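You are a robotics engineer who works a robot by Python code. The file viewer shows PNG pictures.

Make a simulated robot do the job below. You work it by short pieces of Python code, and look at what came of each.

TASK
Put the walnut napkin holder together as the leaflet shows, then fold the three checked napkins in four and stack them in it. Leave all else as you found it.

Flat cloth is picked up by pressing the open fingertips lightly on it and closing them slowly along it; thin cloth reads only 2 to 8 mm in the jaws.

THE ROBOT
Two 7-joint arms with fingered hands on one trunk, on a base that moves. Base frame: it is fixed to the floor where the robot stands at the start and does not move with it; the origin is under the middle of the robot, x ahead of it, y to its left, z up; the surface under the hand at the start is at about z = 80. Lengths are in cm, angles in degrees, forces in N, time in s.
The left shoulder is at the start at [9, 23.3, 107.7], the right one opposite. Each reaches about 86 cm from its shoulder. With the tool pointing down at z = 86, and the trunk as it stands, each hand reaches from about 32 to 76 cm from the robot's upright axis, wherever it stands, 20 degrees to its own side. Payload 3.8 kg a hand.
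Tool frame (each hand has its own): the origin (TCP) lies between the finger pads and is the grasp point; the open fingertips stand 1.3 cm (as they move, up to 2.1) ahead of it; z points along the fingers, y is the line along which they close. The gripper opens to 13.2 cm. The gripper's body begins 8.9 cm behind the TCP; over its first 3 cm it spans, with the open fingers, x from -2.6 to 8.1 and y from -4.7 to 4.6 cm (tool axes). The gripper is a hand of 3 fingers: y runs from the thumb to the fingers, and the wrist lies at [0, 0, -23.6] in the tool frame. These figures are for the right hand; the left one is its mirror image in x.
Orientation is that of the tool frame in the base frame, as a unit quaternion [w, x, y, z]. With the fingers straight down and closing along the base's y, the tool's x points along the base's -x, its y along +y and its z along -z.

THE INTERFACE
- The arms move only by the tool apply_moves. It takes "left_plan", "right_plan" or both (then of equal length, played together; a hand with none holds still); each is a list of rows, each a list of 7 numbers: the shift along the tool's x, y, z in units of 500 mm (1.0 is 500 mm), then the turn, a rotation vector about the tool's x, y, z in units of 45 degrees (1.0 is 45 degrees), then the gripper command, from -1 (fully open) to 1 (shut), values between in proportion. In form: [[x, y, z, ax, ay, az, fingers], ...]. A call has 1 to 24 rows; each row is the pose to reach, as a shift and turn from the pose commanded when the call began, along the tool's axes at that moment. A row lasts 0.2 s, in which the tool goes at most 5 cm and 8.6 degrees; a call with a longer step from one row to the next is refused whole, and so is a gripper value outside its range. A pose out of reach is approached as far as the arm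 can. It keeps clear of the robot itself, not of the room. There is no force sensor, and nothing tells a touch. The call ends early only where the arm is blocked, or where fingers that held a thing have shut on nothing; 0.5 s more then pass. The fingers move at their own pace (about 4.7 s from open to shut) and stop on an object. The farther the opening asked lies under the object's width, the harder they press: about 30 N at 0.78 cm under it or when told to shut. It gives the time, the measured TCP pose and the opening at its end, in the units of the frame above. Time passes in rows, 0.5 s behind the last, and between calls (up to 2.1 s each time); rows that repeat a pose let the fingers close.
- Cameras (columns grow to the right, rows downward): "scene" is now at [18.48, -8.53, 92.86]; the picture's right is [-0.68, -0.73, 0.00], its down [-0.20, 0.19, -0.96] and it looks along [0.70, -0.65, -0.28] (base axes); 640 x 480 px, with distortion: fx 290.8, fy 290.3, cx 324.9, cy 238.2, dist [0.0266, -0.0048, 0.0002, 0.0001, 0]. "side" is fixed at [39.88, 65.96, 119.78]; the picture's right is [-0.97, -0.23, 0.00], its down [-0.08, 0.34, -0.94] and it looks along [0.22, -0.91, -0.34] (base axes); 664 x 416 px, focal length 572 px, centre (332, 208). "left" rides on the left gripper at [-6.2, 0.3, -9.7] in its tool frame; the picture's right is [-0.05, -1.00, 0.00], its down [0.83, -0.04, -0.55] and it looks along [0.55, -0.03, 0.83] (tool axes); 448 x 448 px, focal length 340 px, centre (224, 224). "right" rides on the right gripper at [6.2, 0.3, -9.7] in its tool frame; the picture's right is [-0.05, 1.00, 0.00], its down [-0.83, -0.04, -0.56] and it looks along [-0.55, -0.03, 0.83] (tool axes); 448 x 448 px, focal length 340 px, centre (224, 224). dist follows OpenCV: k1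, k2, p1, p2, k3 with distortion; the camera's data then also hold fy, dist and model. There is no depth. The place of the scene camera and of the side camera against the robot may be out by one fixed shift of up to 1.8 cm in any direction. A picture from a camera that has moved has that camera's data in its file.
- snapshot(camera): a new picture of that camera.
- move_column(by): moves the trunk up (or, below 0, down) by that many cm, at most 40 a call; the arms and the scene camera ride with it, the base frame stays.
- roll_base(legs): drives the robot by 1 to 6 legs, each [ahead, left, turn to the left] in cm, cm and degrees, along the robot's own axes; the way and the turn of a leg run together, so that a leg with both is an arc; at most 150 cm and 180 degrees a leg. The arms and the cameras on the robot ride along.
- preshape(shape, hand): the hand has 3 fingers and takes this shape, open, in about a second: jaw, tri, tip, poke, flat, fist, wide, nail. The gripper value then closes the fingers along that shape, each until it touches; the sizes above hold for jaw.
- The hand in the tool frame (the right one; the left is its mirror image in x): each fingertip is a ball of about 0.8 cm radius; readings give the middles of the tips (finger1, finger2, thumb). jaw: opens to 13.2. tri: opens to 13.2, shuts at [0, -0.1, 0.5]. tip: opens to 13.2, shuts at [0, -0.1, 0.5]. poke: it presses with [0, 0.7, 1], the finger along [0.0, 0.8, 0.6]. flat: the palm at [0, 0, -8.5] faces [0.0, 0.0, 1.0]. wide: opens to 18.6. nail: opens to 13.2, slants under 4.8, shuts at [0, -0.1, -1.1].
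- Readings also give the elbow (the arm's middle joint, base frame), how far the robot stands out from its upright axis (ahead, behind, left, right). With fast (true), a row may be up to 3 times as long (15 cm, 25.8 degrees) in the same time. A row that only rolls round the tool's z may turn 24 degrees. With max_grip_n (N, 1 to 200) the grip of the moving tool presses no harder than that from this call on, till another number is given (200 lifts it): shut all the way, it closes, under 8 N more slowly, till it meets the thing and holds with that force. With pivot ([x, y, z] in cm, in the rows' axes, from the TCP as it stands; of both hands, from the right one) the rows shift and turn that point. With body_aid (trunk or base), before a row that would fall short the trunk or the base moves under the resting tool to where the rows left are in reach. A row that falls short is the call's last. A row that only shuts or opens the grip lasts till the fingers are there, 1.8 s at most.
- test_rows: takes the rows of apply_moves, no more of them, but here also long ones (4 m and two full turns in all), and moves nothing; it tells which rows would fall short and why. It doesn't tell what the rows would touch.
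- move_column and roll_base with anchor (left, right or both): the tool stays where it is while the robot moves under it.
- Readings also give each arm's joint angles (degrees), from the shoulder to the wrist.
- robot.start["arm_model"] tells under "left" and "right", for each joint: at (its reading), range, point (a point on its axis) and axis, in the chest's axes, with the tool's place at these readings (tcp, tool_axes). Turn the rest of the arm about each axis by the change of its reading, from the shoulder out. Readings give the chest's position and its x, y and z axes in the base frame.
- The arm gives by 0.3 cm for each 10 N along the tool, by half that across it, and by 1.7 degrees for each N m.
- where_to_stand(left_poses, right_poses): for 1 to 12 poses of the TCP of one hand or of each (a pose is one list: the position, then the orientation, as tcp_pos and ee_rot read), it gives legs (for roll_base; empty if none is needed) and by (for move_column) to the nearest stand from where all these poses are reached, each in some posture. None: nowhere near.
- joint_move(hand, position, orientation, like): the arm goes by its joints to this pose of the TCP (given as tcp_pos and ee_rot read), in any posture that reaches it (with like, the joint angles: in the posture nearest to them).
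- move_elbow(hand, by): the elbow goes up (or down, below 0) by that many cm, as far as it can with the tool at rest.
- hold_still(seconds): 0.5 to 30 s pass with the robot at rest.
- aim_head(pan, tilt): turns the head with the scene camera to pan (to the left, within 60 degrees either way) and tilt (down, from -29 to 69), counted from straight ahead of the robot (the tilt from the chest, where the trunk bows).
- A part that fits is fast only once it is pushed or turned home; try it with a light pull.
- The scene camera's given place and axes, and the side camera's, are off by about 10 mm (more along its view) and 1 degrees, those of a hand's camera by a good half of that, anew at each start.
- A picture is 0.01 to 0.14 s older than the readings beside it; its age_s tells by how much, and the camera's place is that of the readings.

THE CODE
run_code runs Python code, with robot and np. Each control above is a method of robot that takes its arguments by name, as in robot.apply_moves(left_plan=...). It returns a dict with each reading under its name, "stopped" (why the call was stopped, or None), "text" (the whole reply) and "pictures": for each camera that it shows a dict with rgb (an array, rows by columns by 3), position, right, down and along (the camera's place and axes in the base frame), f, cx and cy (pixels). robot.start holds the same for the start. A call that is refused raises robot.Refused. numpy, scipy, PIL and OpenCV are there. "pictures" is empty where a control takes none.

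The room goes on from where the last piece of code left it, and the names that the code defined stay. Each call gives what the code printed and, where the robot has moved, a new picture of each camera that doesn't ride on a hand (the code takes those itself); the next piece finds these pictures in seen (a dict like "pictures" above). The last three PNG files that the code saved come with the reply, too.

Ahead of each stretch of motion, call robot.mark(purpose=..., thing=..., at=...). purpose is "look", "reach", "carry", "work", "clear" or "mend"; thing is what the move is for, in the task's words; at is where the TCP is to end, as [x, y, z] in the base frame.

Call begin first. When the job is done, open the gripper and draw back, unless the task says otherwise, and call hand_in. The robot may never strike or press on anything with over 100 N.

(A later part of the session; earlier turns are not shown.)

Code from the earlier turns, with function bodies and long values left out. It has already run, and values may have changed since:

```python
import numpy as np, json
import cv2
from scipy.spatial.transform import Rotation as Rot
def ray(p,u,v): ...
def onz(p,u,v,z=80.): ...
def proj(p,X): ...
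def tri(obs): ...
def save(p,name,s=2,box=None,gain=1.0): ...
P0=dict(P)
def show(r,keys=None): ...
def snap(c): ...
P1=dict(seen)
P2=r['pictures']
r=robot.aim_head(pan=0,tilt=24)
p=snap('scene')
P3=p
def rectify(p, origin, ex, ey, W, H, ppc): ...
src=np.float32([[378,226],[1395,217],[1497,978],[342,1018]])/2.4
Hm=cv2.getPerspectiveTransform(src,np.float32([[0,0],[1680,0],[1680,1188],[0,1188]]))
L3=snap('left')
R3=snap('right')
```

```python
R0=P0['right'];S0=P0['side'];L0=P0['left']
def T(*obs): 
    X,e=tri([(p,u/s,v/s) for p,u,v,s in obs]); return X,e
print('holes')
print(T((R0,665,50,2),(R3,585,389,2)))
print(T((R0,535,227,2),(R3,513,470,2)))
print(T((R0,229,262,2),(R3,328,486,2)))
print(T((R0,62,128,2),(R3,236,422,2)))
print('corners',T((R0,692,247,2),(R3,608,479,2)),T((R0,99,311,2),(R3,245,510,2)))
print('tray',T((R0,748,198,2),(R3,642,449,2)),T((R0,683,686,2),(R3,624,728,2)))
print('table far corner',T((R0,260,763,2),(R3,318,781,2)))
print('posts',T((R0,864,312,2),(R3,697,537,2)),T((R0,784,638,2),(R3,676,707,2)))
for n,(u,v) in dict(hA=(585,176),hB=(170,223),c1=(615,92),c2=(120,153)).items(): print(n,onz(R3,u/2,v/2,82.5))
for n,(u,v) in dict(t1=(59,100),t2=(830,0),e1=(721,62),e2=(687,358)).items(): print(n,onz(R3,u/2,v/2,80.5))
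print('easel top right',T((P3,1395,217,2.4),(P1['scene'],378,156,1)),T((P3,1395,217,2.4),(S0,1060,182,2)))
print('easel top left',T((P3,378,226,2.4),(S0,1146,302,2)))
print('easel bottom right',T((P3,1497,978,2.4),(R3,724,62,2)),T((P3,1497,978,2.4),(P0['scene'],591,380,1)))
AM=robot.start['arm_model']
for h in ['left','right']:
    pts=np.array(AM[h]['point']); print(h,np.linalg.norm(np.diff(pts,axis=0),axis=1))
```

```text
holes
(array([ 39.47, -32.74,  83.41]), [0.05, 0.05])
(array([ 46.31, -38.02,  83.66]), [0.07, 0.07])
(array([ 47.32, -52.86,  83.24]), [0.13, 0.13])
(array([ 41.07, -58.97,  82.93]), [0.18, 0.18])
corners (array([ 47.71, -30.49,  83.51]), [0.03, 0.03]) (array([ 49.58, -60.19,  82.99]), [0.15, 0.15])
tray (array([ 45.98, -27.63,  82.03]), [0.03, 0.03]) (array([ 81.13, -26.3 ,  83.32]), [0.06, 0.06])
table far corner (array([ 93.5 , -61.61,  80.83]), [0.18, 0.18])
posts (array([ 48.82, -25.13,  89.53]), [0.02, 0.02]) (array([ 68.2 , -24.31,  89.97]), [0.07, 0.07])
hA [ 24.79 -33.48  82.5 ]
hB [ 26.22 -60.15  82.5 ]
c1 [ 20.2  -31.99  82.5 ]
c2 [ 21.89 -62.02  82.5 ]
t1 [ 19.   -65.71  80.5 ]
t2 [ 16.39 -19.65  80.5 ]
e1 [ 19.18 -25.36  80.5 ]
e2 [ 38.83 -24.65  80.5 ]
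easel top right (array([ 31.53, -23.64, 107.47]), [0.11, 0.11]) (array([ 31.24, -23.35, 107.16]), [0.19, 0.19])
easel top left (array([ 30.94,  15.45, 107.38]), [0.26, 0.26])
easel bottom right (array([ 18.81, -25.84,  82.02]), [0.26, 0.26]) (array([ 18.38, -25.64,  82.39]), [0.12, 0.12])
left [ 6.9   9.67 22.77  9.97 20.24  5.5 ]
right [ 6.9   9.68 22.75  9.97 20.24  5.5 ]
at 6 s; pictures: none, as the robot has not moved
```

```python
from scipy.optimize import least_squares
def q2R(q): return Rot.from_quat([q[1],q[2],q[3],q[0]]).as_matrix()
def R2q(M):
    q=Rot.from_matrix(M).as_quat(); return [float(q[3]),float(q[0]),float(q[1]),float(q[2])]
def rotm(a,th):
    K=np.array([[0,-a[2],a[1]],[a[2],0,-a[0]],[-a[1],a[0],0]]); return np.eye(3)+np.sin(th)*K+(1-np.cos(th))*K@K
AMn={h:dict(at=np.array(AM[h]['at']),rng=np.array(AM[h]['range']),pt=np.array(AM[h]['point']),ax=np.array(AM[h]['axis'])/np.linalg.norm(AM[h]['axis'],axis=1)[:,None],tcp=np.array(AM[h]['tcp']),Rt=Rot.from_matrix(np.array(AM[h]['tool_axes']).T).as_matrix()) for h in ['left','right']}
def fk(h,q,chest):
    m=AMn[h]; Rm=chest[1].copy(); t=chest[0].copy(); pts=[]; axs=[]
    for i in range(7):
        pts.append(Rm@m['pt'][i]+t); axs.append(Rm@m['ax'][i])
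        Ri=rotm(m['ax'][i],np.radians(q[i]-m['at'][i])); ti=m['pt'][i]-Ri@m['pt'][i]
        t=Rm@ti+t; Rm=Rm@Ri
    return Rm@m['tcp']+t,Rm@m['Rt'],np.array(pts),np.array(axs)
def chest_of(r): return (np.array(r['chest position'],float),np.array(r['chest axes'],float).T)
cur=r
for h in ['left','right']:
    p_,R_,pts,_=fk(h,cur[h+'_joint angles'],chest_of(cur)); print(p_,cur[h+'_tcp_pos'],pts[3],cur[h+'_elbow'],pts[1],pts[5])
def Rz(a): return Rot.from_euler('z',a,degrees=True).as_matrix()
def Ry(a): return Rot.from_euler('y',a,degrees=True).as_matrix()
def Rx(a): return Rot.from_euler('x',a,degrees=True).as_matrix()
RD=np.diag([-1.,1,-1])
def Rdown(yaw=0): return Rz(yaw)@RD
def chest_at(x,y,hd,col):
    # col: 0 as at start, 11.5 upright (interpolated)
    s=col/11.5; pitch=27.86+s*(7.93-27.86); cx=4.08+s*(-1.68-4.08); cz=106.29+s*(118.12-106.29)
    return (np.array([x,y,0])+Rz(hd)@np.array([cx,0,cz]),Rz(hd)@Ry(pitch))
def ik(h,pos,Rt,chest,q0,elb=None,w=0.002):
    m=AMn[h]; lo=m['rng'][:,0]+2; hi=m['rng'][:,1]-2; q=np.clip(np.array(q0,float),lo,hi); q0=q.copy()
    for it in range(150):
        p_,R_,pts,axs=fk(h,q,chest)
        e=np.r_[np.array(pos)-p_,20*Rot.from_matrix(Rt@R_.T).as_rotvec()]
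        if np.linalg.norm(e)<0.01: break
        J=np.vstack([np.cross(axs,p_-pts).T,20*axs.T])
        n=np.linalg.norm(e); 
        if n>6: e=e*6/n
        act=np.ones(7)
        for _ in range(3):
            Ja=J*act; dq=np.degrees(Ja.T@np.linalg.solve(Ja@Ja.T+1.0*np.eye(6),e))
            bad=((q+dq<lo)|(q+dq>hi))&(act>0)
            if not bad.any(): break
            act[bad]=0
        q=np.clip(q+dq,lo,hi)
    p_,R_,pts,axs=fk(h,q,chest)
    return q,np.linalg.norm(np.r_[np.array(pos)-p_,20*Rot.from_matrix(Rt@R_.T).as_rotvec()]),pts
# easel as a point cloud
EAS=np.array([np.array([18.3,-25.6,81])*(1-a)*(1-b)+np.array([17.5,15.8,81])*a*(1-b)+np.array([31.4,-23.6,107.5])*(1-a)*b+np.array([30.9,15.6,107.5])*a*b for a in np.linspace(0,1,21) for b in np.linspace(0,1,15)])
def segd(A,B,Pts):
    d=B-A; t=np.clip((Pts-A)@d/(d@d),0,1); return np.linalg.norm(Pts-A-t[:,None]*d,axis=1).min()
def clear(pts,tcp,Pts=EAS): return [round(segd(a,b,Pts),1) for a,b in [(pts[1],pts[3]),(pts[3],pts[5]),(pts[5],np.array(tcp,float))]]
tg=dict(post1=(48.8,-25.1,87.5),post6=(68.2,-24.3,87.5),rail3=(56,-13,84.5),hBL=(46.3,-38,87.5),hBR=(47.3,-52.9,87.5),hLn=(25,-33.3,87.5),hRn=(26.4,-60,87.5),hRf=(41,-59,87.5))
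for st in [(0,-15,0,0),(0,-20,10,0),(0,-25,20,0),(2,-20,10,0),(0,-25,20,5)]:
    print(st)
    for n,t in tg.items():
        q,e,pts=ik('right',t,Rdown(0),chest_at(*st),AMn['right']['at'])
        print('  ',n,q.round(0),round(e,2),pts[3].round(0),clear(pts,t))
print(onz(P3,0,722/2.4,81),onz(P3,365/2.4,505/2.4,81))
```

```text
[ 14.62  -0.71 114.19] [14.64, -0.73, 114.22] [ 10.91  27.91 130.07] [10.89, 27.9, 130.13] [-19.6   23.46 120.18] [ 14.73  -0.72 137.83]
[ 21.06 -41.79 117.41] [21.07, -41.78, 117.45] [ -8.84 -41.79 141.62] [-8.89, -41.81, 141.6] [-22.5  -24.26 118.08] [ 21.06 -41.78 141.05]
(0, -15, 0, 0)
   post1 [-43. 145.  80. 112. -73.  68. 157.] 6.21 [ 29. -57. 119.] [np.float64(27.3), np.float64(15.6), np.float64(14.7)]
   post6 [-49. 145.  84.  94. -78.  58. 142.] 15.44 [ 29. -58. 117.] [np.float64(27.3), np.float64(24.1), np.float64(24.4)]
   rail3 [-36. 140.  74. 117. -73.  48. 153.] 19.63 [ 26. -59. 120.] [np.float64(27.4), np.float64(15.8), np.float64(14.2)]
   hBL [-34. 141.  61. 107. -66.  69. 142.] 0.0 [ 27. -59. 120.] [np.float64(27.4), np.float64(21.0), np.float64(20.7)]
   hBR [-10. 136.  22. 100. -55.  63. 113.] 0.0 [ 21. -61. 123.] [np.float64(26.8), np.float64(33.3), np.float64(33.3)]
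   hLn [-19. 145.  55. 133. -52.  67. 159.] 6.14 [ 25. -56. 125.] [np.float64(27.0), np.float64(9.0), np.float64(8.2)]
   hRn [ 79. 143. -70. 137. -67.  62. 105.] 0.01 [ -0. -64. 124.] [np.float64(24.6), np.float64(36.9), np.float64(35.2)]
   hRf [ 21. 100.  13. 111. -81.  92. 118.] 0.0 [ 13. -71. 110.] [np.float64(25.8), np.float64(36.9), np.float64(36.7)]
(0, -20, 10, 0)
   post1 [-42. 143.  78. 111. -71.  69. 162.] 4.16 [ 35. -57. 119.] [np.float64(26.9), np.float64(17.3), np.float64(16.5)]
   post6 [-50. 145.  82.  89. -76.  62. 145.] 11.21 [ 36. -57. 116.] [np.float64(26.8), np.float64(26.7), np.float64(27.7)]
   rail3 [-37. 140.  73. 111. -68.  52. 151.] 16.92 [ 34. -59. 120.] [np.float64(26.9), np.float64(19.1), np.float64(18.0)]
   hBL [ -7. 145.  28. 117. -55.  55. 145.] 0.0 [ 30. -57. 127.] [np.float64(26.2), np.float64(21.0), np.float64(20.7)]
   hBR [ 16. 114.   8. 114. -72.  77. 131.] 0.0 [ 23. -70. 117.] [np.float64(25.5), np.float64(33.5), np.float64(33.3)]
   hLn [ -9. 145.  43. 133. -42.  61. 155.] 8.21 [ 30. -57. 127.] [np.float64(26.2), np.float64(11.0), np.float64(8.8)]
   hRn [108. 144. -94. 138. -72.  79. 111.] 4.55 [  5. -71. 117.] [np.float64(23.9), np.float64(38.0), np.float64(35.2)]
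   hRf [  6.  80.  40. 122. -89. 110. 129.] 0.0 [ 17. -74. 101.] [np.float64(25.8), np.float64(36.9), np.float64(36.7)]
(0, -25, 20, 0)
   post1 [-34. 142.  62. 107. -59.  64. 153.] 4.46 [ 40. -57. 120.] [np.float64(26.9), np.float64(21.5), np.float64(20.3)]
   post6 [-50. 144.  81.  84. -74.  69. 149.] 7.9 [ 42. -56. 116.] [np.float64(26.8), np.float64(28.8), np.float64(30.6)]
   rail3 [-38. 140.  62. 108. -65.  44. 156.] 13.23 [ 40. -58. 119.] [np.float64(27.0), np.float64(21.7), np.float64(21.4)]
   hBL [  2. 138.  21. 125. -59.  57. 156.] 0.0 [ 34. -61. 126.] [np.float64(26.1), np.float64(21.0), np.float64(20.7)]
   hBR [  4.  89.  37. 123. -84. 101. 145.] 0.01 [ 28. -75. 105.] [np.float64(26.0), np.float64(33.5), np.float64(33.3)]
   hLn [-13. 139.  46. 133. -42.  63. 160.] 10.11 [ 36. -59. 125.] [np.float64(26.5), np.float64(12.6), np.float64(8.8)]
   hRn [ 93. 142. -85. 141. -68.  79. 126.] 8.11 [ 16. -73. 121.] [np.float64(24.0), np.float64(35.6), np.float64(35.2)]
   hRf [ 84. 141. -73. 135. -69.  65. 124.] 0.0 [ 17. -72. 123.] [np.float64(24.1), np.float64(36.9), np.float64(36.7)]
(2, -20, 10, 0)
   post1 [-41. 142.  77. 115. -71.  69. 164.] 4.32 [ 37. -58. 119.] [np.float64(25.7), np.float64(17.6), np.float64(16.7)]
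   post6 [-49. 144.  83.  92. -76.  65. 148.] 10.92 [ 38. -57. 117.] [np.float64(25.8), np.float64(27.3), np.float64(28.2)]
   rail3 [-36. 139.  72. 114. -67.  52. 153.] 16.73 [ 35. -59. 120.] [np.float64(25.7), np.float64(19.7), np.float64(18.6)]
   hBL [ -3. 144.  25. 122. -55.  54. 147.] 0.0 [ 31. -58. 127.] [np.float64(24.9), np.float64(21.0), np.float64(20.7)]
   hBR [ 23.  97.  14. 119. -82.  95. 137.] 0.0 [ 25. -73. 108.] [np.float64(24.2), np.float64(33.5), np.float64(33.3)]
   hLn [-20. 145.  57. 134. -47.  67. 166.] 8.71 [ 34. -56. 125.] [np.float64(25.3), np.float64(9.6), np.float64(8.0)]
   hRn [ 154.  145. -120.  140.  -84.  107.  121.] 7.35 [ 10. -73. 104.] [np.float64(23.3), np.float64(34.5), np.float64(34.5)]
   hRf [ 70. 134. -59. 129. -66.  64. 118.] 0.0 [ 16. -69. 123.] [np.float64(23.0), np.float64(36.9), np.float64(36.7)]
(0, -25, 20, 5)
   post1 [-44. 139.  56. 115. -68.  49. 159.] 7.11 [ 37. -60. 126.] [np.float64(30.8), np.float64(20.1), np.float64(18.4)]
   post6 [-50. 140.  58.  96. -69.  41. 147.] 13.37 [ 37. -60. 124.] [np.float64(30.8), np.float64(29.0), np.float64(29.0)]
   rail3 [-48. 145.  58. 107. -67.  36. 157.] 14.96 [ 38. -57. 125.] [np.float64(30.3), np.float64(20.7), np.float64(20.1)]
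   hBL [-27. 144.  30. 119. -63.  48. 157.] 0.0 [ 35. -58. 130.] [np.float64(30.4), np.float64(21.0), np.float64(20.7)]
   hBR [ 13.  85.  12. 121. -93.  97. 143.] 0.0 [ 27. -75. 108.] [np.float64(29.3), np.float64(33.5), np.float64(33.3)]
   hLn [-44. 131.  57. 141. -65.  55. 168.] 7.7 [ 35. -64. 125.] [np.float64(30.8), np.float64(14.9), np.float64(8.8)]
   hRn [  86.  142. -101.  140.  -76.   62.  117.] 5.34 [ 11. -75. 125.] [np.float64(27.8), np.float64(39.7), np.float64(35.2)]
   hRf [ -9.  71.  39. 129. -96. 107. 135.] 0.01 [ 19. -77. 103.] [np.float64(30.0), np.float64(36.9), np.float64(36.7)]
[35.27 45.65 81.  ] [75.04 46.22 81.  ]
at 6 s; pictures: none, as the robot has not moved
```

```python
rng=np.random.default_rng(0)
def margin(h,q): m=AMn[h]['rng']; return float(np.minimum(q-m[:,0],m[:,1]-q).min())
def allik(h,pos,Rt,chest,n=14):
    out=[]; m=AMn[h]['rng']
    for i in range(n):
        q0=m[:,0]+(m[:,1]-m[:,0])*(0.15+0.7*rng.random(7)); q0[3]=80; q0[5]=80; q0[4]=-70; 
        q,e,pts=ik(h,pos,Rt,chest,q0)
        if e<0.05: out.append((margin(h,q),q,pts))
    out.sort(key=lambda a:-a[0]); return out
import time
t0=time.time()
for st in [(0,-12,0,0),(0,-18,10,0)]:
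  for yaw in (180,):
    print(st,yaw)
    for n,t in tg.items():
        o=allik('right',t,Rdown(yaw),chest_at(*st))
        print('  ',n,len(o))
        for mg,q,pts in o[:2]: print('      ',round(mg),q.round(0),pts[3].round(0),np.array(clear(pts,t)))
print(time.time()-t0)
```

```text
(0, -12, 0, 0) 180
   post1 10
       25 [114.  62. -74. 107. -83.  90. -19.] [ 36. -52. 111.] [21.1 16.8 17.5]
       22 [ 148.   59. -120.  107.  -63.   62.  -28.] [ 34. -48. 124.] [22.  16.8 17.5]
   post6 13
       33 [ 129.   33. -111.   38.  -55.   82.  -63.] [ 41. -35. 114.] [12.5 16.1 36.8]
       22 [119.  34. -77.  38. -86.  93. -60.] [ 41. -37. 110.] [12.8 16.4 36.8]
   rail3 10
       29 [119.  37. -81.  77. -84.  86. -25.] [ 41. -39. 110.] [14.1 15.9 24.7]
       25 [ 140.   34. -116.   77.  125.  -65.  147.] [ 39. -35. 119.] [14.1 15.9 24.7]
   hBL 14
       28 [108.  85. -73. 116. -81.  87. -33.] [ 28. -61. 112.] [22.9 21.  20.7]
       26 [104.  84. -68. 116. -81.  89. -33.] [ 28. -61. 111.] [22.9 21.  20.7]
   hBR 13
       32 [106. 100. -79. 105. -78.  83. -61.] [ 20. -65. 114.] [22.9 33.4 33.3]
       31 [105. 100. -77. 105. -78.  84. -60.] [ 20. -65. 114.] [22.9 33.4 33.3]
   hLn 0
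   hRn 13
       16 [-32.  77.  68. 128. -84.  99. -69.] [ -2. -68. 106.] [25.9 36.9 35.2]
       6 [-17.  73.  62. 129. -87. 109. -68.] [ -1. -68. 101.] [25.5 36.9 35.2]
   hRf 13
       33 [108. 114. -85. 111. -76.  80. -70.] [ 12. -66. 116.] [22.9 36.8 36.7]
       32 [ 79. 115. -58. 110. -73.  78. -71.] [ 12. -66. 116.] [22.9 36.8 36.7]
(0, -18, 10, 0) 180
   post1 9
       21 [106.  66. -65. 113. -85.  94.  -8.] [ 42. -54. 109.] [21.7 17.6 17.5]
       17 [101.  64. -58. 113. -87.  98.  -8.] [ 42. -54. 107.] [21.5 17.5 17.5]
   post6 11
       24 [118.  47. -80.  55. -83.  91. -46.] [ 45. -43. 110.] [17.8 23.5 36.8]
       19 [112.  46. -67.  55. -92.  96. -46.] [ 45. -43. 108.] [17.6 23.5 36.8]
   rail3 9
       32 [121.  44. -86.  82. -81.  83. -16.] [ 45. -41. 111.] [16.6 19.  24.7]
       29 [118.  43. -81.  82. -83.  86. -16.] [ 45. -41. 110.] [16.6 19.  24.7]
   hBL 12
       19 [-46. 128.  76. 116. 105. -77. 153.] [ 30. -63. 117.] [25.7 21.  20.7]
       19 [105.  92. -70. 125. -80.  86. -22.] [ 33. -64. 113.] [22.5 21.  20.7]
   hBR 14
       32 [-34. 109.  60. 110. -76.  81. -51.] [ 22. -69. 115.] [25.5 33.5 33.3]
       30 [ 11. 106.  19. 113. -77.  85. -50.] [ 23. -70. 113.] [24.3 33.5 33.3]
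   hLn 0
   hRn 11
       3 [-59.  66.  84. 141. 100. -86. 117.] [ -1. -71. 113.] [25.9 36.9 35.2]
       3 [-58.  66.  83. 141. 100. -86. 117.] [ -1. -71. 113.] [25.9 36.9 35.2]
   hRf 12
       22 [-26.  90.  59. 119. -83.  93. -57.] [ 15. -73. 109.] [25.3 36.8 36.7]
       19 [107. 128. -87. 124. -76.  78. -62.] [ 14. -70. 117.] [22.5 36.8 36.7]
3.3151936531066895
at 6 s; pictures: none, as the robot has not moved
```

```python
from scipy.spatial.transform import Slerp
CMD={}; GR={'left':-1.0,'right':-1.0}; cur=r
def meas(h,r=None):
    r=r or cur; return np.array(r[h+'_tcp_pos'],float),q2R(r[h+'_ee_rot'])
def sync(r,hands=('left','right')):
    global cur; cur=r
    for h in hands: CMD[h]=meas(h,r)
def gw(w): return float(np.clip(1-2*w/13.2,-1,1))
def ang(A,B): return np.degrees(np.linalg.norm(Rot.from_matrix(A.T@B).as_rotvec()))
def slerp(A,B,s): return A@Rot.from_rotvec(s*Rot.from_matrix(A.T@B).as_rotvec()).as_matrix()
def dense(h,wps,blend):
    # wps: list of (pos,R or None); returns dense samples with rounded corners
    pts=[CMD[h]]
    for w in wps:
        pts.append((np.array(w[0],float) if w[0] is not None else pts[-1][0], w[1] if w[1] is not None else pts[-1][1]))
    def lerp(a,b,s): return (a[0]+s*(b[0]-a[0]),slerp(a[1],b[1],s))
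    out=[pts[0]]; a=pts[0]
    for i in range(1,len(pts)):
        b=pts[i]
        if i<len(pts)-1 and blend>0:
            c=pts[i+1]; l1=np.linalg.norm(b[0]-pts[i-1][0]); l2=np.linalg.norm(c[0]-b[0])
            b1=lerp(b,pts[i-1],min(0.45,blend/max(l1,1e-6))); b2=lerp(b,c,min(0.45,blend/max(l2,1e-6)))
            out+=[lerp(a,b1,s) for s in np.linspace(0,1,25)[1:]]
            out+=[lerp(lerp(b1,b,s),lerp(b,b2,s),s) for s in np.linspace(0,1,15)[1:]]; a=b2
        else:
            out+=[lerp(a,b,s) for s in np.linspace(0,1,25)[1:]]; a=b
    return out
def plan(left=None,right=None,v=3.5,w=7.0,blend=3.0,n=None,ease=True):
    D={h:dense(h,x,blend) for h,x in (('left',left),('right',right)) if x is not None}; U={}
    for h,d in D.items():
        U[h]=np.r_[0,np.cumsum([max(np.linalg.norm(b[0]-a[0])/v,ang(a[1],b[1])/w,1e-9) for a,b in zip(d[:-1],d[1:])])]
    tot=max(u[-1] for u in U.values())
    N=max(int(np.ceil(tot+(1.5 if ease and tot>1.5 else 0))),n or 1,1)
    wt=np.ones(N)
    if ease and N>=4: wt[0]=0.55; wt[-1]=0.35; wt[-2]=0.7
    s=np.cumsum(wt)/wt.sum(); out={}
    for h,d in D.items():
        o=[]
        for si in s:
            u=si*U[h][-1]; k=min(max(np.searchsorted(U[h],u)-1,0),len(d)-2); f=np.clip((u-U[h][k])/(U[h][k+1]-U[h][k]),0,1)
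            o.append((d[k][0]+f*(d[k+1][0]-d[k][0]),slerp(d[k][1],d[k+1][1],f)))
        out[h]=o
    return out
def rows(h,poses,grips,base=None):
    p0,R0_=base or CMD[h]
    return [list(map(float,np.r_[R0_.T@(p-p0)/50,np.degrees(Rot.from_matrix(R0_.T@Rr).as_rotvec())/45,g])) for (p,Rr),g in zip(poses,grips)]
def play(pl,grip=None,quiet=False,**kw):
    global cur
    grip=grip or {}; N=len(next(iter(pl.values()))); G={}
    for h in pl:
        g=grip.get(h,GR[h]); G[h]=list(g) if hasattr(g,'__len__') else [g]*N
    nch=int(np.ceil(N/24)); cuts=np.linspace(0,N,nch+1).round().astype(int)
    for a,b in zip(cuts[:-1],cuts[1:]):
        r=robot.apply_moves(**{h+'_plan':rows(h,pl[h][a:b],G[h][a:b]) for h in pl},**kw); cur=r
        for h in pl: CMD[h]=pl[h][b-1]; GR[h]=G[h][b-1]
        if r['stopped']: print('STOPPED:',r['stopped']); print(r['text']); return r
    if not quiet:
        for h in pl:
            p,Rr=meas(h); print(f"t={r['t']} {h} at",p,'err',p-CMD[h][0],'ang',round(ang(Rr,CMD[h][1]),2),'w',r[h+'_gripper_width'],'q',r[h+'_joint angles'],'elb',r[h+'_elbow'])
    return r
def go(left=None,right=None,gl=None,gr=None,v=3.5,w=7.0,blend=3.0,n=None,ease=True,**kw):
    g={}
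    if gl is not None: g['left']=gl
    if gr is not None: g['right']=gr
    return play(plan(left,right,v,w,blend,n,ease),g,**kw)
def test(pl):
    N=len(next(iter(pl.values()))); idx=np.unique(np.linspace(0,N-1,min(N,24)).round().astype(int))
    r=robot.test_rows(**{h+'_plan':rows(h,[pl[h][i] for i in idx],[GR[h]]*len(idx)) for h in pl}); print(r['text']); return r
robot.mark(purpose='reach',thing='the posts of the napkin holder',at=[43.5,-55.8,117.4])
r=robot.roll_base(legs=[[22.3,-14,0]]); sync(r); show(r,['stopped','robot','tcp'])
R4=snap('right'); C4=snap('scene')
pl=plan(left=[((47,32,122),Rdown(90))],v=4)
test(pl)
```

```text
stopped : None
left_tcp_pos : [37.16, -13.73, 114.3]
right_tcp_pos : [43.86, -54.74, 117.53]
robot x, y, heading : [0.08, -13.16, 0.4]
every row is in reach
left fingertips at the last pose, as now bent (base frame): [[39.7, 33.2, 121.5], [39.7, 30.8, 121.5], [54.6, 32.0, 121.6]]
at 8 s; pictures: scene, side
```

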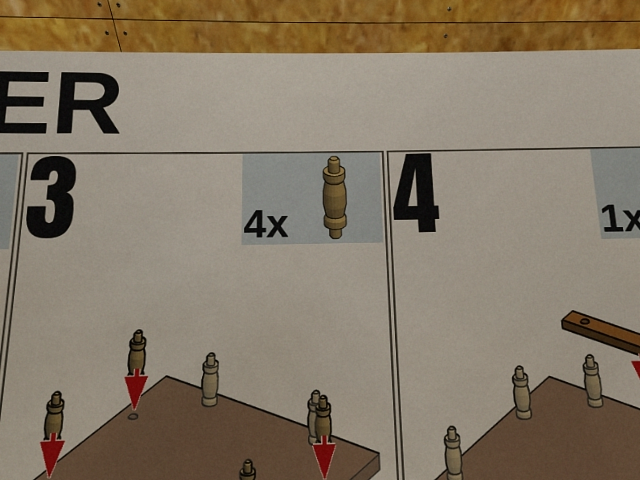

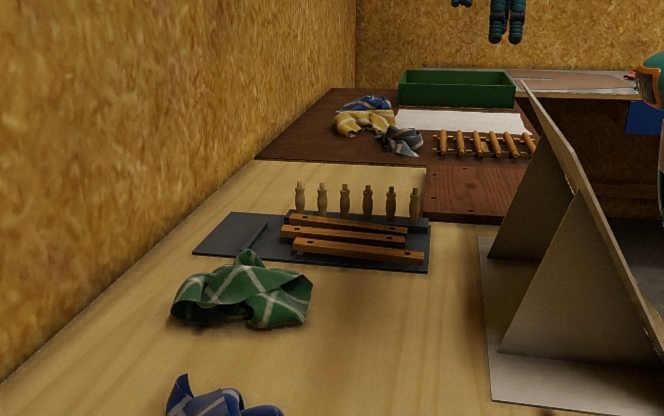

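```python
robot.mark(purpose='look',thing='the checked napkins',at=[47,32,122])
r=play(pl)
L4=snap('left'); save(L4,'a.png',2.4,None,1.1); save(R4,'b.png',2,None,1.1)
ch=chest_of(cur); qn=np.array(cur['right_joint angles'])
o=allik('right',(52,-38,112),Rdown(180),ch,30)
for mg,q,pts in o[:8]: print(round(mg),q.round(0),pts[3].round(0))
qt=ik('right',(52,-38,112),Rdown(180),ch,[110,70,-75,90,-80,90,-40])[0]; print(qt)
for s in np.linspace(0,1,9):
    p_,R_,pts,_=fk('right',qn+s*(qt-qn),ch); print(p_.round(0),R_[:,2],pts[3].round(0),np.array(clear(pts,p_)))
```

```text
t=11.6 left at [ 47.14  31.98 122.  ] err [ 0.14 -0.02  0.  ] ang 0.27 w 13.2 q [113.6, 80.2, -80.0, 64.5, -75.1, 113.1, 10.8] elb [20.0, 34.29, 133.31]
31 [ 129.   62. -116.   80.  127.  -82.  122.] [ 26. -52. 138.]
16 [106.  64. -78.  80. -73.  99. -49.] [ 28. -55. 130.]
9 [ 97.  61. -62.  80. -81. 106. -48.] [ 29. -55. 127.]
7 [ 96.  61. -60.  80. -82. 108. -47.] [ 29. -55. 126.]
6 [ 95.  60. -58.  80. -84. 109. -47.] [ 29. -55. 126.]
6 [ 94.  60. -57.  80. -84. 109. -47.] [ 29. -55. 126.]
6 [ 94.  60. -57.  80. -84. 109. -47.] [ 29. -55. 126.]
5 [ 94.  60. -56.  80. -84. 110. -47.] [ 29. -55. 125.]
[106.44  63.98 -78.24  80.23 -73.01  98.49 -49.36]
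[ 44. -55. 117.] [ 0.  0. -1.] [ 14. -55. 142.] [35.4 46.  35. ]
[ 40. -63. 120.] [ 0.11  0.04 -0.99] [  8. -59. 140.] [34.9 52.  42. ]
[ 38. -67. 119.] [ 0.17  0.13 -0.98] [  5. -64. 137.] [34.4 55.  45.6]
[ 37. -68. 115.] [ 0.18  0.24 -0.95] [  5. -67. 132.] [34.  55.2 45.8]
[ 40. -66. 110.] [ 0.15  0.34 -0.93] [  7. -68. 127.] [33.7 53.1 43.1]
[ 43. -60. 107.] [ 0.07  0.39 -0.92] [ 12. -68. 124.] [33.4 49.  38.4]
[ 47. -53. 107.] [-0.01  0.36 -0.93] [ 18. -65. 123.] [33.3 43.7 33.1]
[ 50. -45. 108.] [-0.05  0.22 -0.97] [ 24. -61. 126.] [32.9 38.7 28.4]
[ 52. -38. 112.] [ 0.  0. -1.] [ 28. -55. 130.] [32.  35.3 25.5]
at 12 s; pictures: scene, side, a.png, b.png
```

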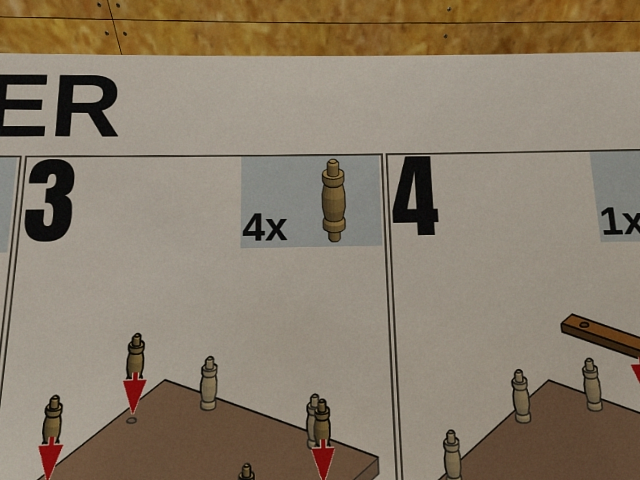

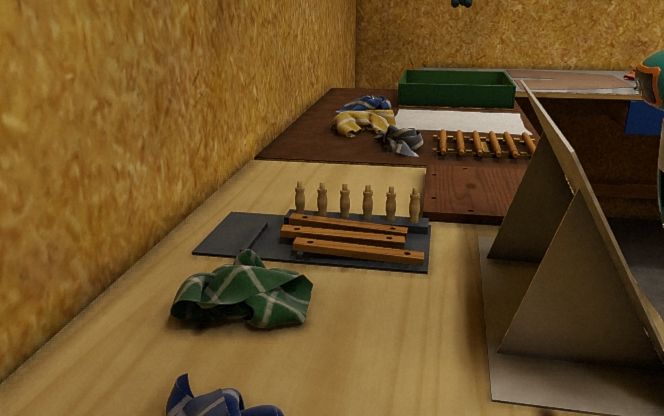

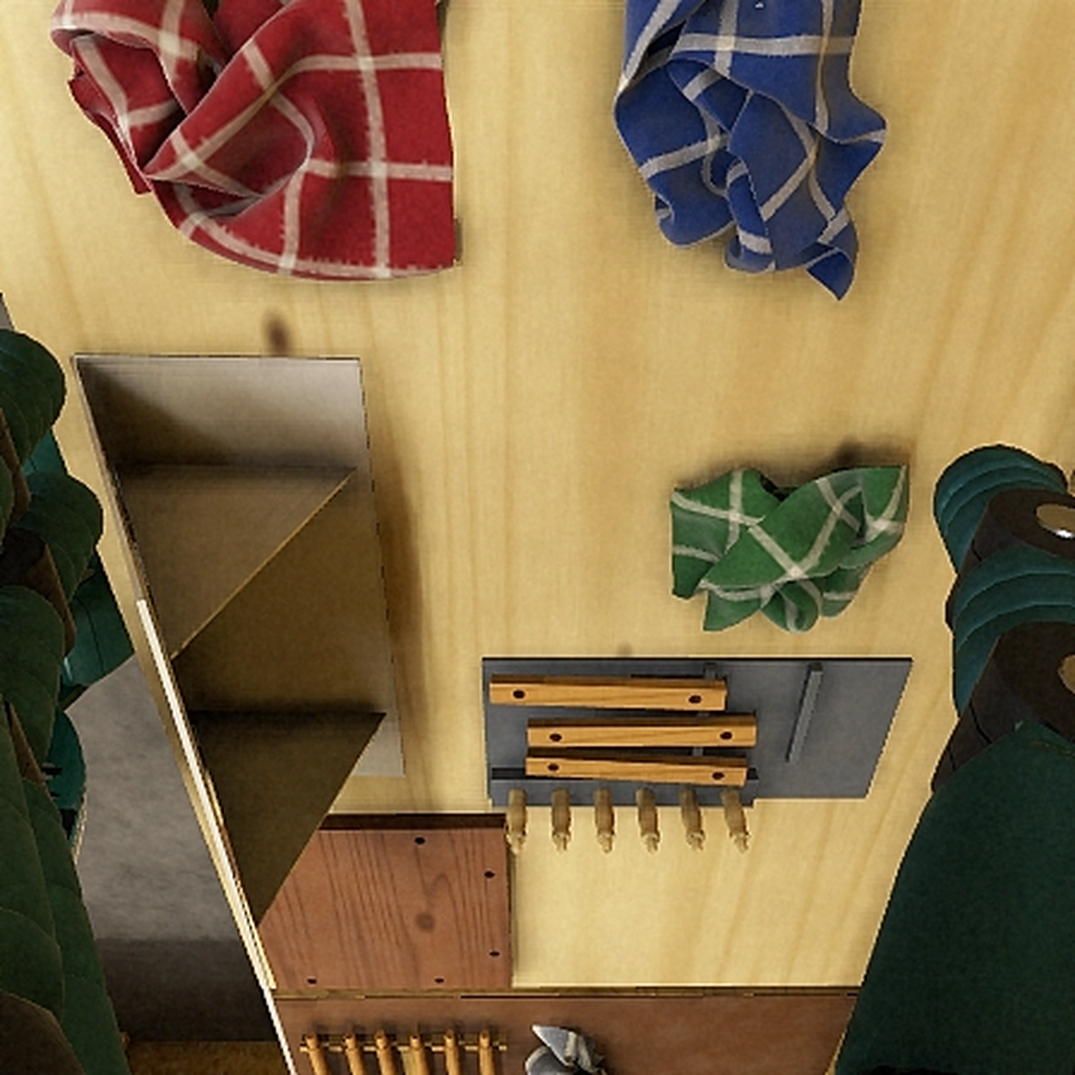

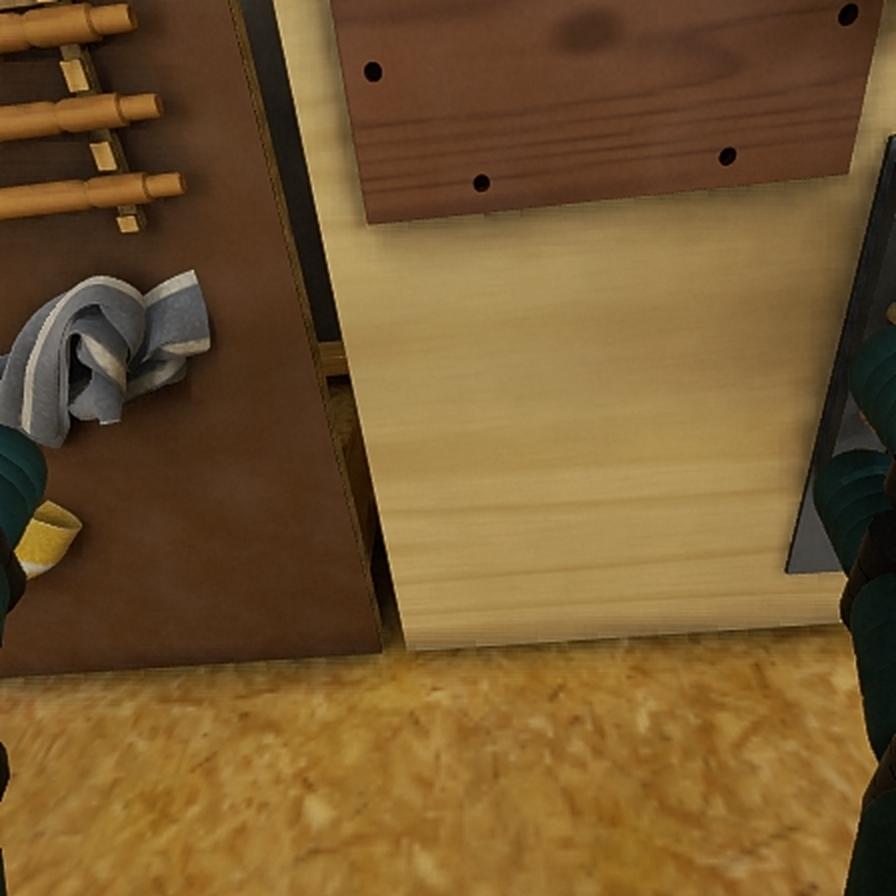

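```python
robot.mark(purpose='reach',thing='the first post',at=[52,-38,100.5])
r=robot.joint_move(hand='right',position=[52,-38,112],orientation=R2q(Rdown(180)),like=[115,64,-88,80,-68,90,-49]); sync(r,['right']); show(r,['stopped','right'])
R5=snap('right'); M5=meas('right')
r=robot.move_column(by=-11.5); sync(r); show(r)
R6=snap('right'); M6=meas('right'); L6=snap('left')
save(R5,'a.png',2.4);save(R6,'b.png',2.4);save(L6,'c.png',2.4)
```

```text
stopped : None
right_tcp_pos : [52.03, -38.06, 111.97]
right_ee_rot : [-0.002, 1.0, 0.0, -0.001]
right_gripper_width : 13.2
right_joint angles : [111.7, 64.7, -86.7, 80.3, -68.8, 94.6, -50.8]
right_elbow : [27.38, -54.7, 132.11]
t : 19.0
stopped : None
left_tcp_pos : [47.06, 32.0, 110.65]
left_ee_rot : [0.0, -0.706, 0.708, 0.001]
left_gripper_width : 13.2
left_joint angles : [149.3, 95.2, -93.5, 80.0, -71.6, 115.5, 17.3]
left_elbow : [21.0, 37.21, 120.71]
right_tcp_pos : [51.93, -38.05, 100.69]
right_ee_rot : [0.0, 1.0, -0.001, 0.0]
right_gripper_width : 13.2
right_joint angles : [110.6, 72.8, -50.8, 96.0, -78.9, 112.5, -37.0]
right_elbow : [33.21, -58.09, 112.41]
robot x, y, heading : [0.09, -13.17, 0.4]
trunk travel left (down, up) : [-36.4, 11.8]
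chest position : [4.66, -13.24, 106.31]
head pan, tilt : [0.0, 24.0]
at 19 s; pictures: scene, side, a.png, b.png, c.png
```

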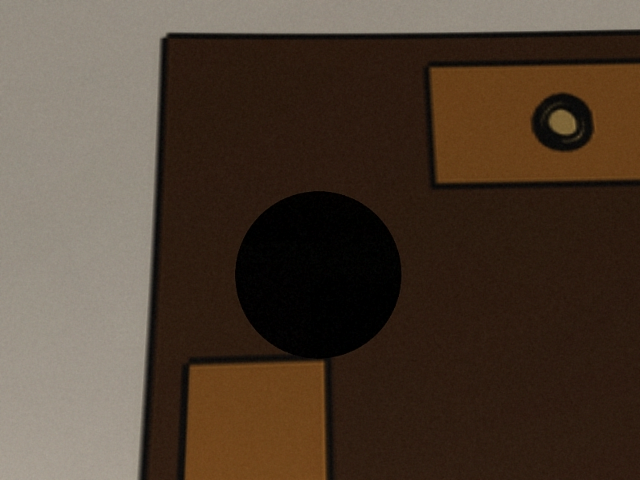

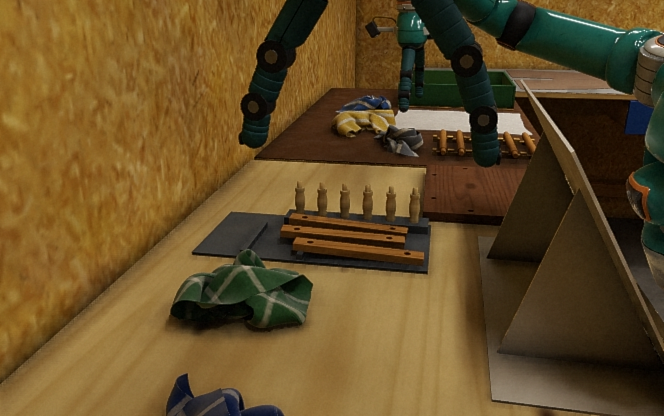

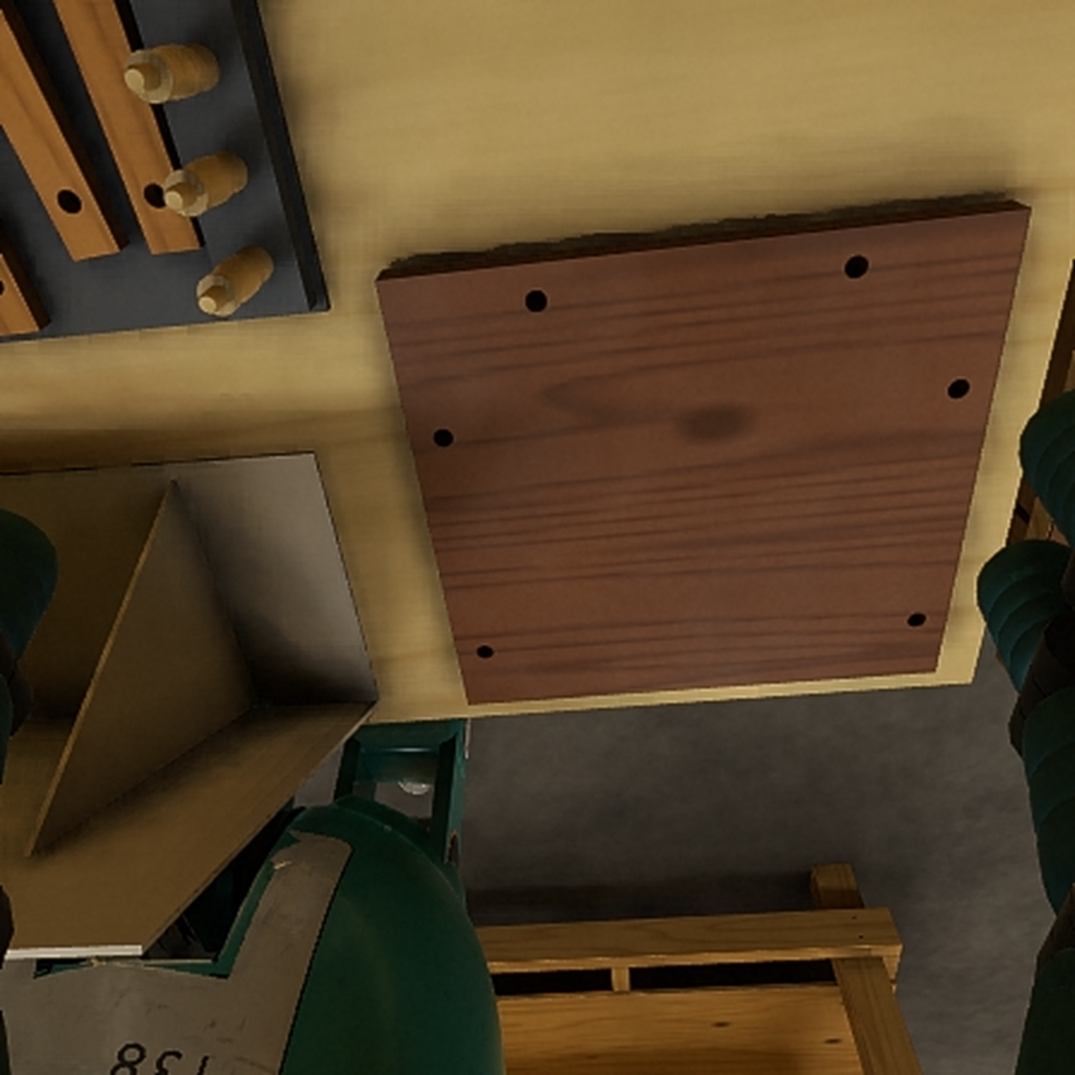

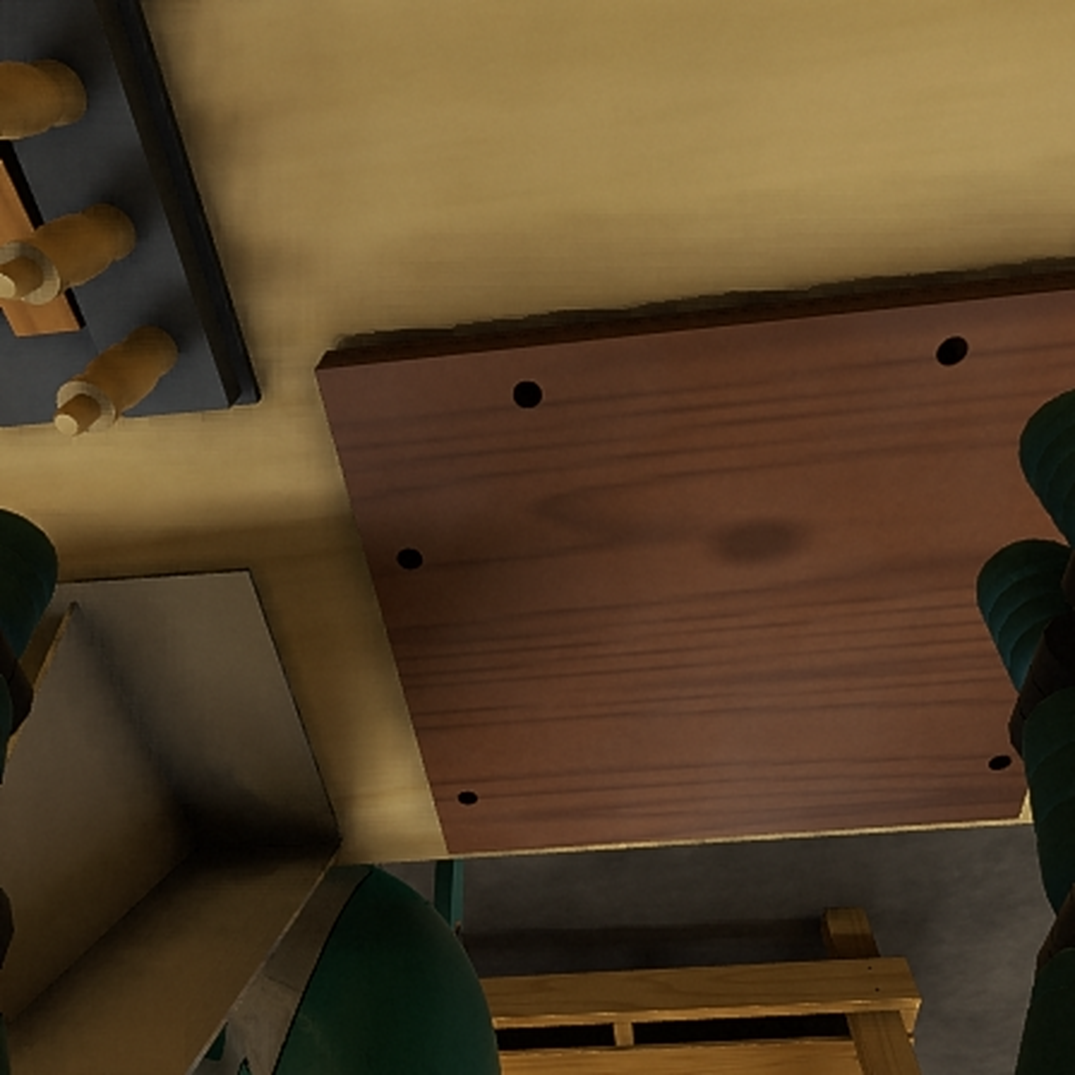

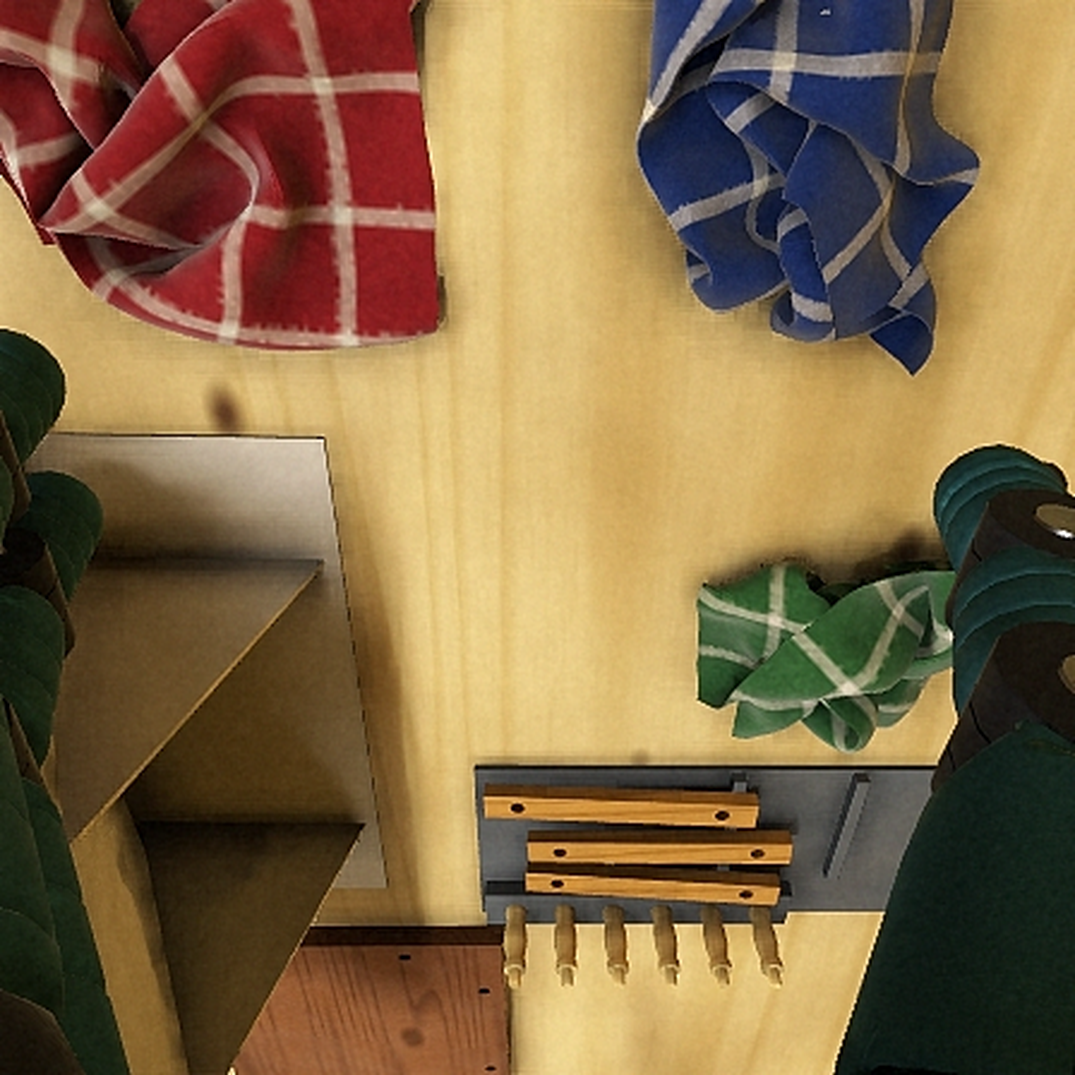

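```python
def blob(p,u,v,rad=12,dark=True):
    g=p['rgb'].astype(float).sum(2); u0,v0=int(round(u)),int(round(v))
    x0,y0=max(u0-rad,0),max(v0-rad,0); w=g[y0:v0+rad+1,x0:u0+rad+1]
    bg=np.percentile(w,70); lo=np.percentile(w[max(v0-y0-2,0):v0-y0+3,max(u0-x0-2,0):u0-x0+3],20)
    m=(w<(bg+lo)/2).astype(np.uint8); n,lab,st,ce=cv2.connectedComponentsWithStats(m)
    k=1+np.argmin([np.hypot(c[0]+x0-u,c[1]+y0-v)+(100 if s[4]<4 else 0) for c,s in zip(ce[1:],st[1:])])
    mm=cv2.dilate((lab==k).astype(np.uint8),np.ones((3,3)))>0
    a=np.clip((bg*0.85-w)/(bg*0.85-lo*1.5),0,1)*mm; yy,xx=np.mgrid[:w.shape[0],:w.shape[1]]
    return (a*xx).sum()/a.sum()+x0+0.5,(a*yy).sum()/a.sum()+y0+0.5,2*np.sqrt(a.sum()/np.pi)
OBS=[] # (pic index, name, u, v)
PICS=[R0,R3,R4,R5,R6]
ini=[(0,2,dict(Lf=(665,50),BL=(535,227),BR=(229,262),Rf=(62,128))),
(1,2,dict(Lf=(585,389),BL=(513,470),BR=(328,486),Rf=(236,422),Ln=(585,176),Rn=(170,223))),
(2,2,dict(Lf=(848,15),BL=(728,156),BR=(481,183),Rf=(373,71))),
(3,2.4,dict(Lf=(443,437),BL=(536,300),BR=(856,266),Rf=(958,388),Ln=(485,651),Rn=(916,620))),
(4,2.4,dict(Lf=(409,558),BL=(527,394),BR=(952,351),Ln=(467,797),Rn=(999,762)))]
for i,s,d in ini:
    for n,(u,v) in d.items():
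        b=blob(PICS[i],u/s,v/s,9); OBS.append((i,n,b[0],b[1]))
def corr(p,c,d=None):
    M=np.array([p['right'],p['down'],p['along']]).T; M=Rot.from_matrix(M).as_matrix()
    pos=np.array(p['position'])+M@c[:3]; M2=M@Rot.from_rotvec(np.radians(c[3:6])).as_matrix()
    if d is not None: pos=pos+d[:3]; M2=Rot.from_rotvec(np.radians(d[3:6])).as_matrix()@M2
    q=dict(p); q.update(position=pos,right=M2[:,0],down=M2[:,1],along=M2[:,2]); return q
def BA(PICS,OBS,sp=0.2,sa=0.2,flat=()):
    names=sorted({o[1] for o in OBS}); X0=np.array([tri([(PICS[i],u,v) for i,n,u,v in OBS if n==nm])[0] for nm in names])
    ii=[names.index(f) for f in flat]
    def f(x):
        c=x[:6]; D=x[6:6+6*len(PICS)].reshape(-1,6); X=x[6+6*len(PICS):].reshape(-1,3); Q=[corr(p,c,d) for p,d in zip(PICS,D)]
        e=[(proj(Q[i],X[names.index(n)])[0]-(u,v))/0.3 for i,n,u,v in OBS]
        return np.r_[np.ravel(e),c[:3]/0.4,c[3:]/0.5,(D[:,:3]/sp).ravel(),(D[:,3:]/sa).ravel(),(X[ii,2]-X[ii,2].mean())/0.05 if ii else []]
    s=least_squares(f,np.r_[np.zeros(6+6*len(PICS)),X0.ravel()]); x=s.x
    cov=np.linalg.inv(s.jac.T@s.jac); print('cam',x[:6],'+-',np.sqrt(np.diag(cov))[:6],'rms px',0.3*np.sqrt((s.fun[:2*len(OBS)]**2).mean()))
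    return x[:6],x[6:6+6*len(PICS)].reshape(-1,6),dict(zip(names,x[6+6*len(PICS):].reshape(-1,3)))
HN=['BL','BR','Lf','Rf','Ln','Rn']
CR,D,H=BA(PICS,OBS,flat=HN); print(D); print(H)
for a,b in [('BL','BR'),('Lf','Ln'),('Rf','Rn'),('Lf','Rf')]: print(a,b,np.linalg.norm(H[a]-H[b]))
Q5=corr(R5,CR,D[3]);Q6=corr(R6,CR,D[4]);Q0=corr(R0,CR,D[0]);Q3=corr(R3,CR,D[1])
print('hole dia',blob(R6,527/2.4,394/2.4,10)[2]/340*((H['BL']-Q6['position'])@Q6['along']))
print('post1',T((Q0,866,313,2),(Q5,207,303,2.4),(Q6,66,424,2.4)))
print('post6',T((Q0,784,638,2),(Q3,676,707,2)))
print('table',T((Q5,315,454,2.4),(Q6,248,570,2.4),(Q3,687,358,2)), T((Q5,1029,208,2.4),(Q3,245,510,2)))
```

```text
cam [ 0.38 -0.01 -0.01  0.52 -0.24 -0.4 ] +- [0.16 0.26 0.35 0.19 0.25 0.35] rms px 0.05698275649259652
[[ 0.01 -0.02  0.02 -0.01 -0.01  0.05]
 [-0.02  0.05 -0.01  0.06  0.06  0.11]
 [ 0.02  0.02  0.01  0.01 -0.01  0.1 ]
 [ 0.01  0.03 -0.02  0.08 -0.   -0.13]
 [-0.01 -0.07  0.    0.04 -0.04 -0.1 ]]
{'BL': array([ 46.29, -37.68,  82.67]), 'BR': array([ 47.23, -52.72,  82.67]), 'Lf': array([ 39.22, -32.39,  82.68]), 'Ln': array([ 24.2 , -33.34,  82.66]), 'Rf': array([ 40.87, -58.85,  82.68]), 'Rn': array([ 25.84, -59.81,  82.69])}
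BL BR 15.065849083134523
Lf Ln 15.051784173652843
Rf Rn 15.060309325876112
Lf Rf 26.51039737351239
hole dia 1.0019226629612952
post1 (array([ 48.73, -24.55,  88.98]), [0.03, 0.04, 0.03])
post6 (array([ 69.32, -23.24,  88.24]), [0.04, 0.04])
table (array([ 37.78, -24.73,  81.01]), [0.08, 0.04, 0.06]) (array([ 49.47, -60.07,  82.49]), [0.01, 0.01])
at 19 s; pictures: none, as the robot has not moved
```

```python
YAW=183.6; RW=Rdown(YAW)
def snapR(): 
    p=corr(snap('right'),CR); p['tcp']=meas('right'); return p
pl=plan(right=[((68.9,-23.6,93),RW)],v=2.0,n=15)
r=test(pl)
if 'every row is in reach' in r['text']:
    robot.mark(purpose='reach',thing='the first post',at=[68.9,-23.6,93])
    r=play(pl,{'right':gw(4.5)})
    A1=snapR(); save(A1,'a.png',2.4); print(r['right_fingertips'])
```

```text
every row is in reach
right fingertips at the last pose, as now bent (base frame): [[70.6, -30.8, 92.3], [68.2, -31.0, 92.3], [68.5, -16.0, 92.4]]
t=22.4 right at [ 68.9  -23.54  92.78] err [ 0.    0.06 -0.22] ang 0.2 w 4.5 q [123.8, 29.5, -72.0, 30.0, -89.7, 98.8, -65.4] elb [41.5, -34.83, 111.79]
[[1.19, 3.03, 0.46], [-1.23, 3.05, 0.57], [-0.02, -3.12, 0.49]]
at 22 s; pictures: scene, side, a.png
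```

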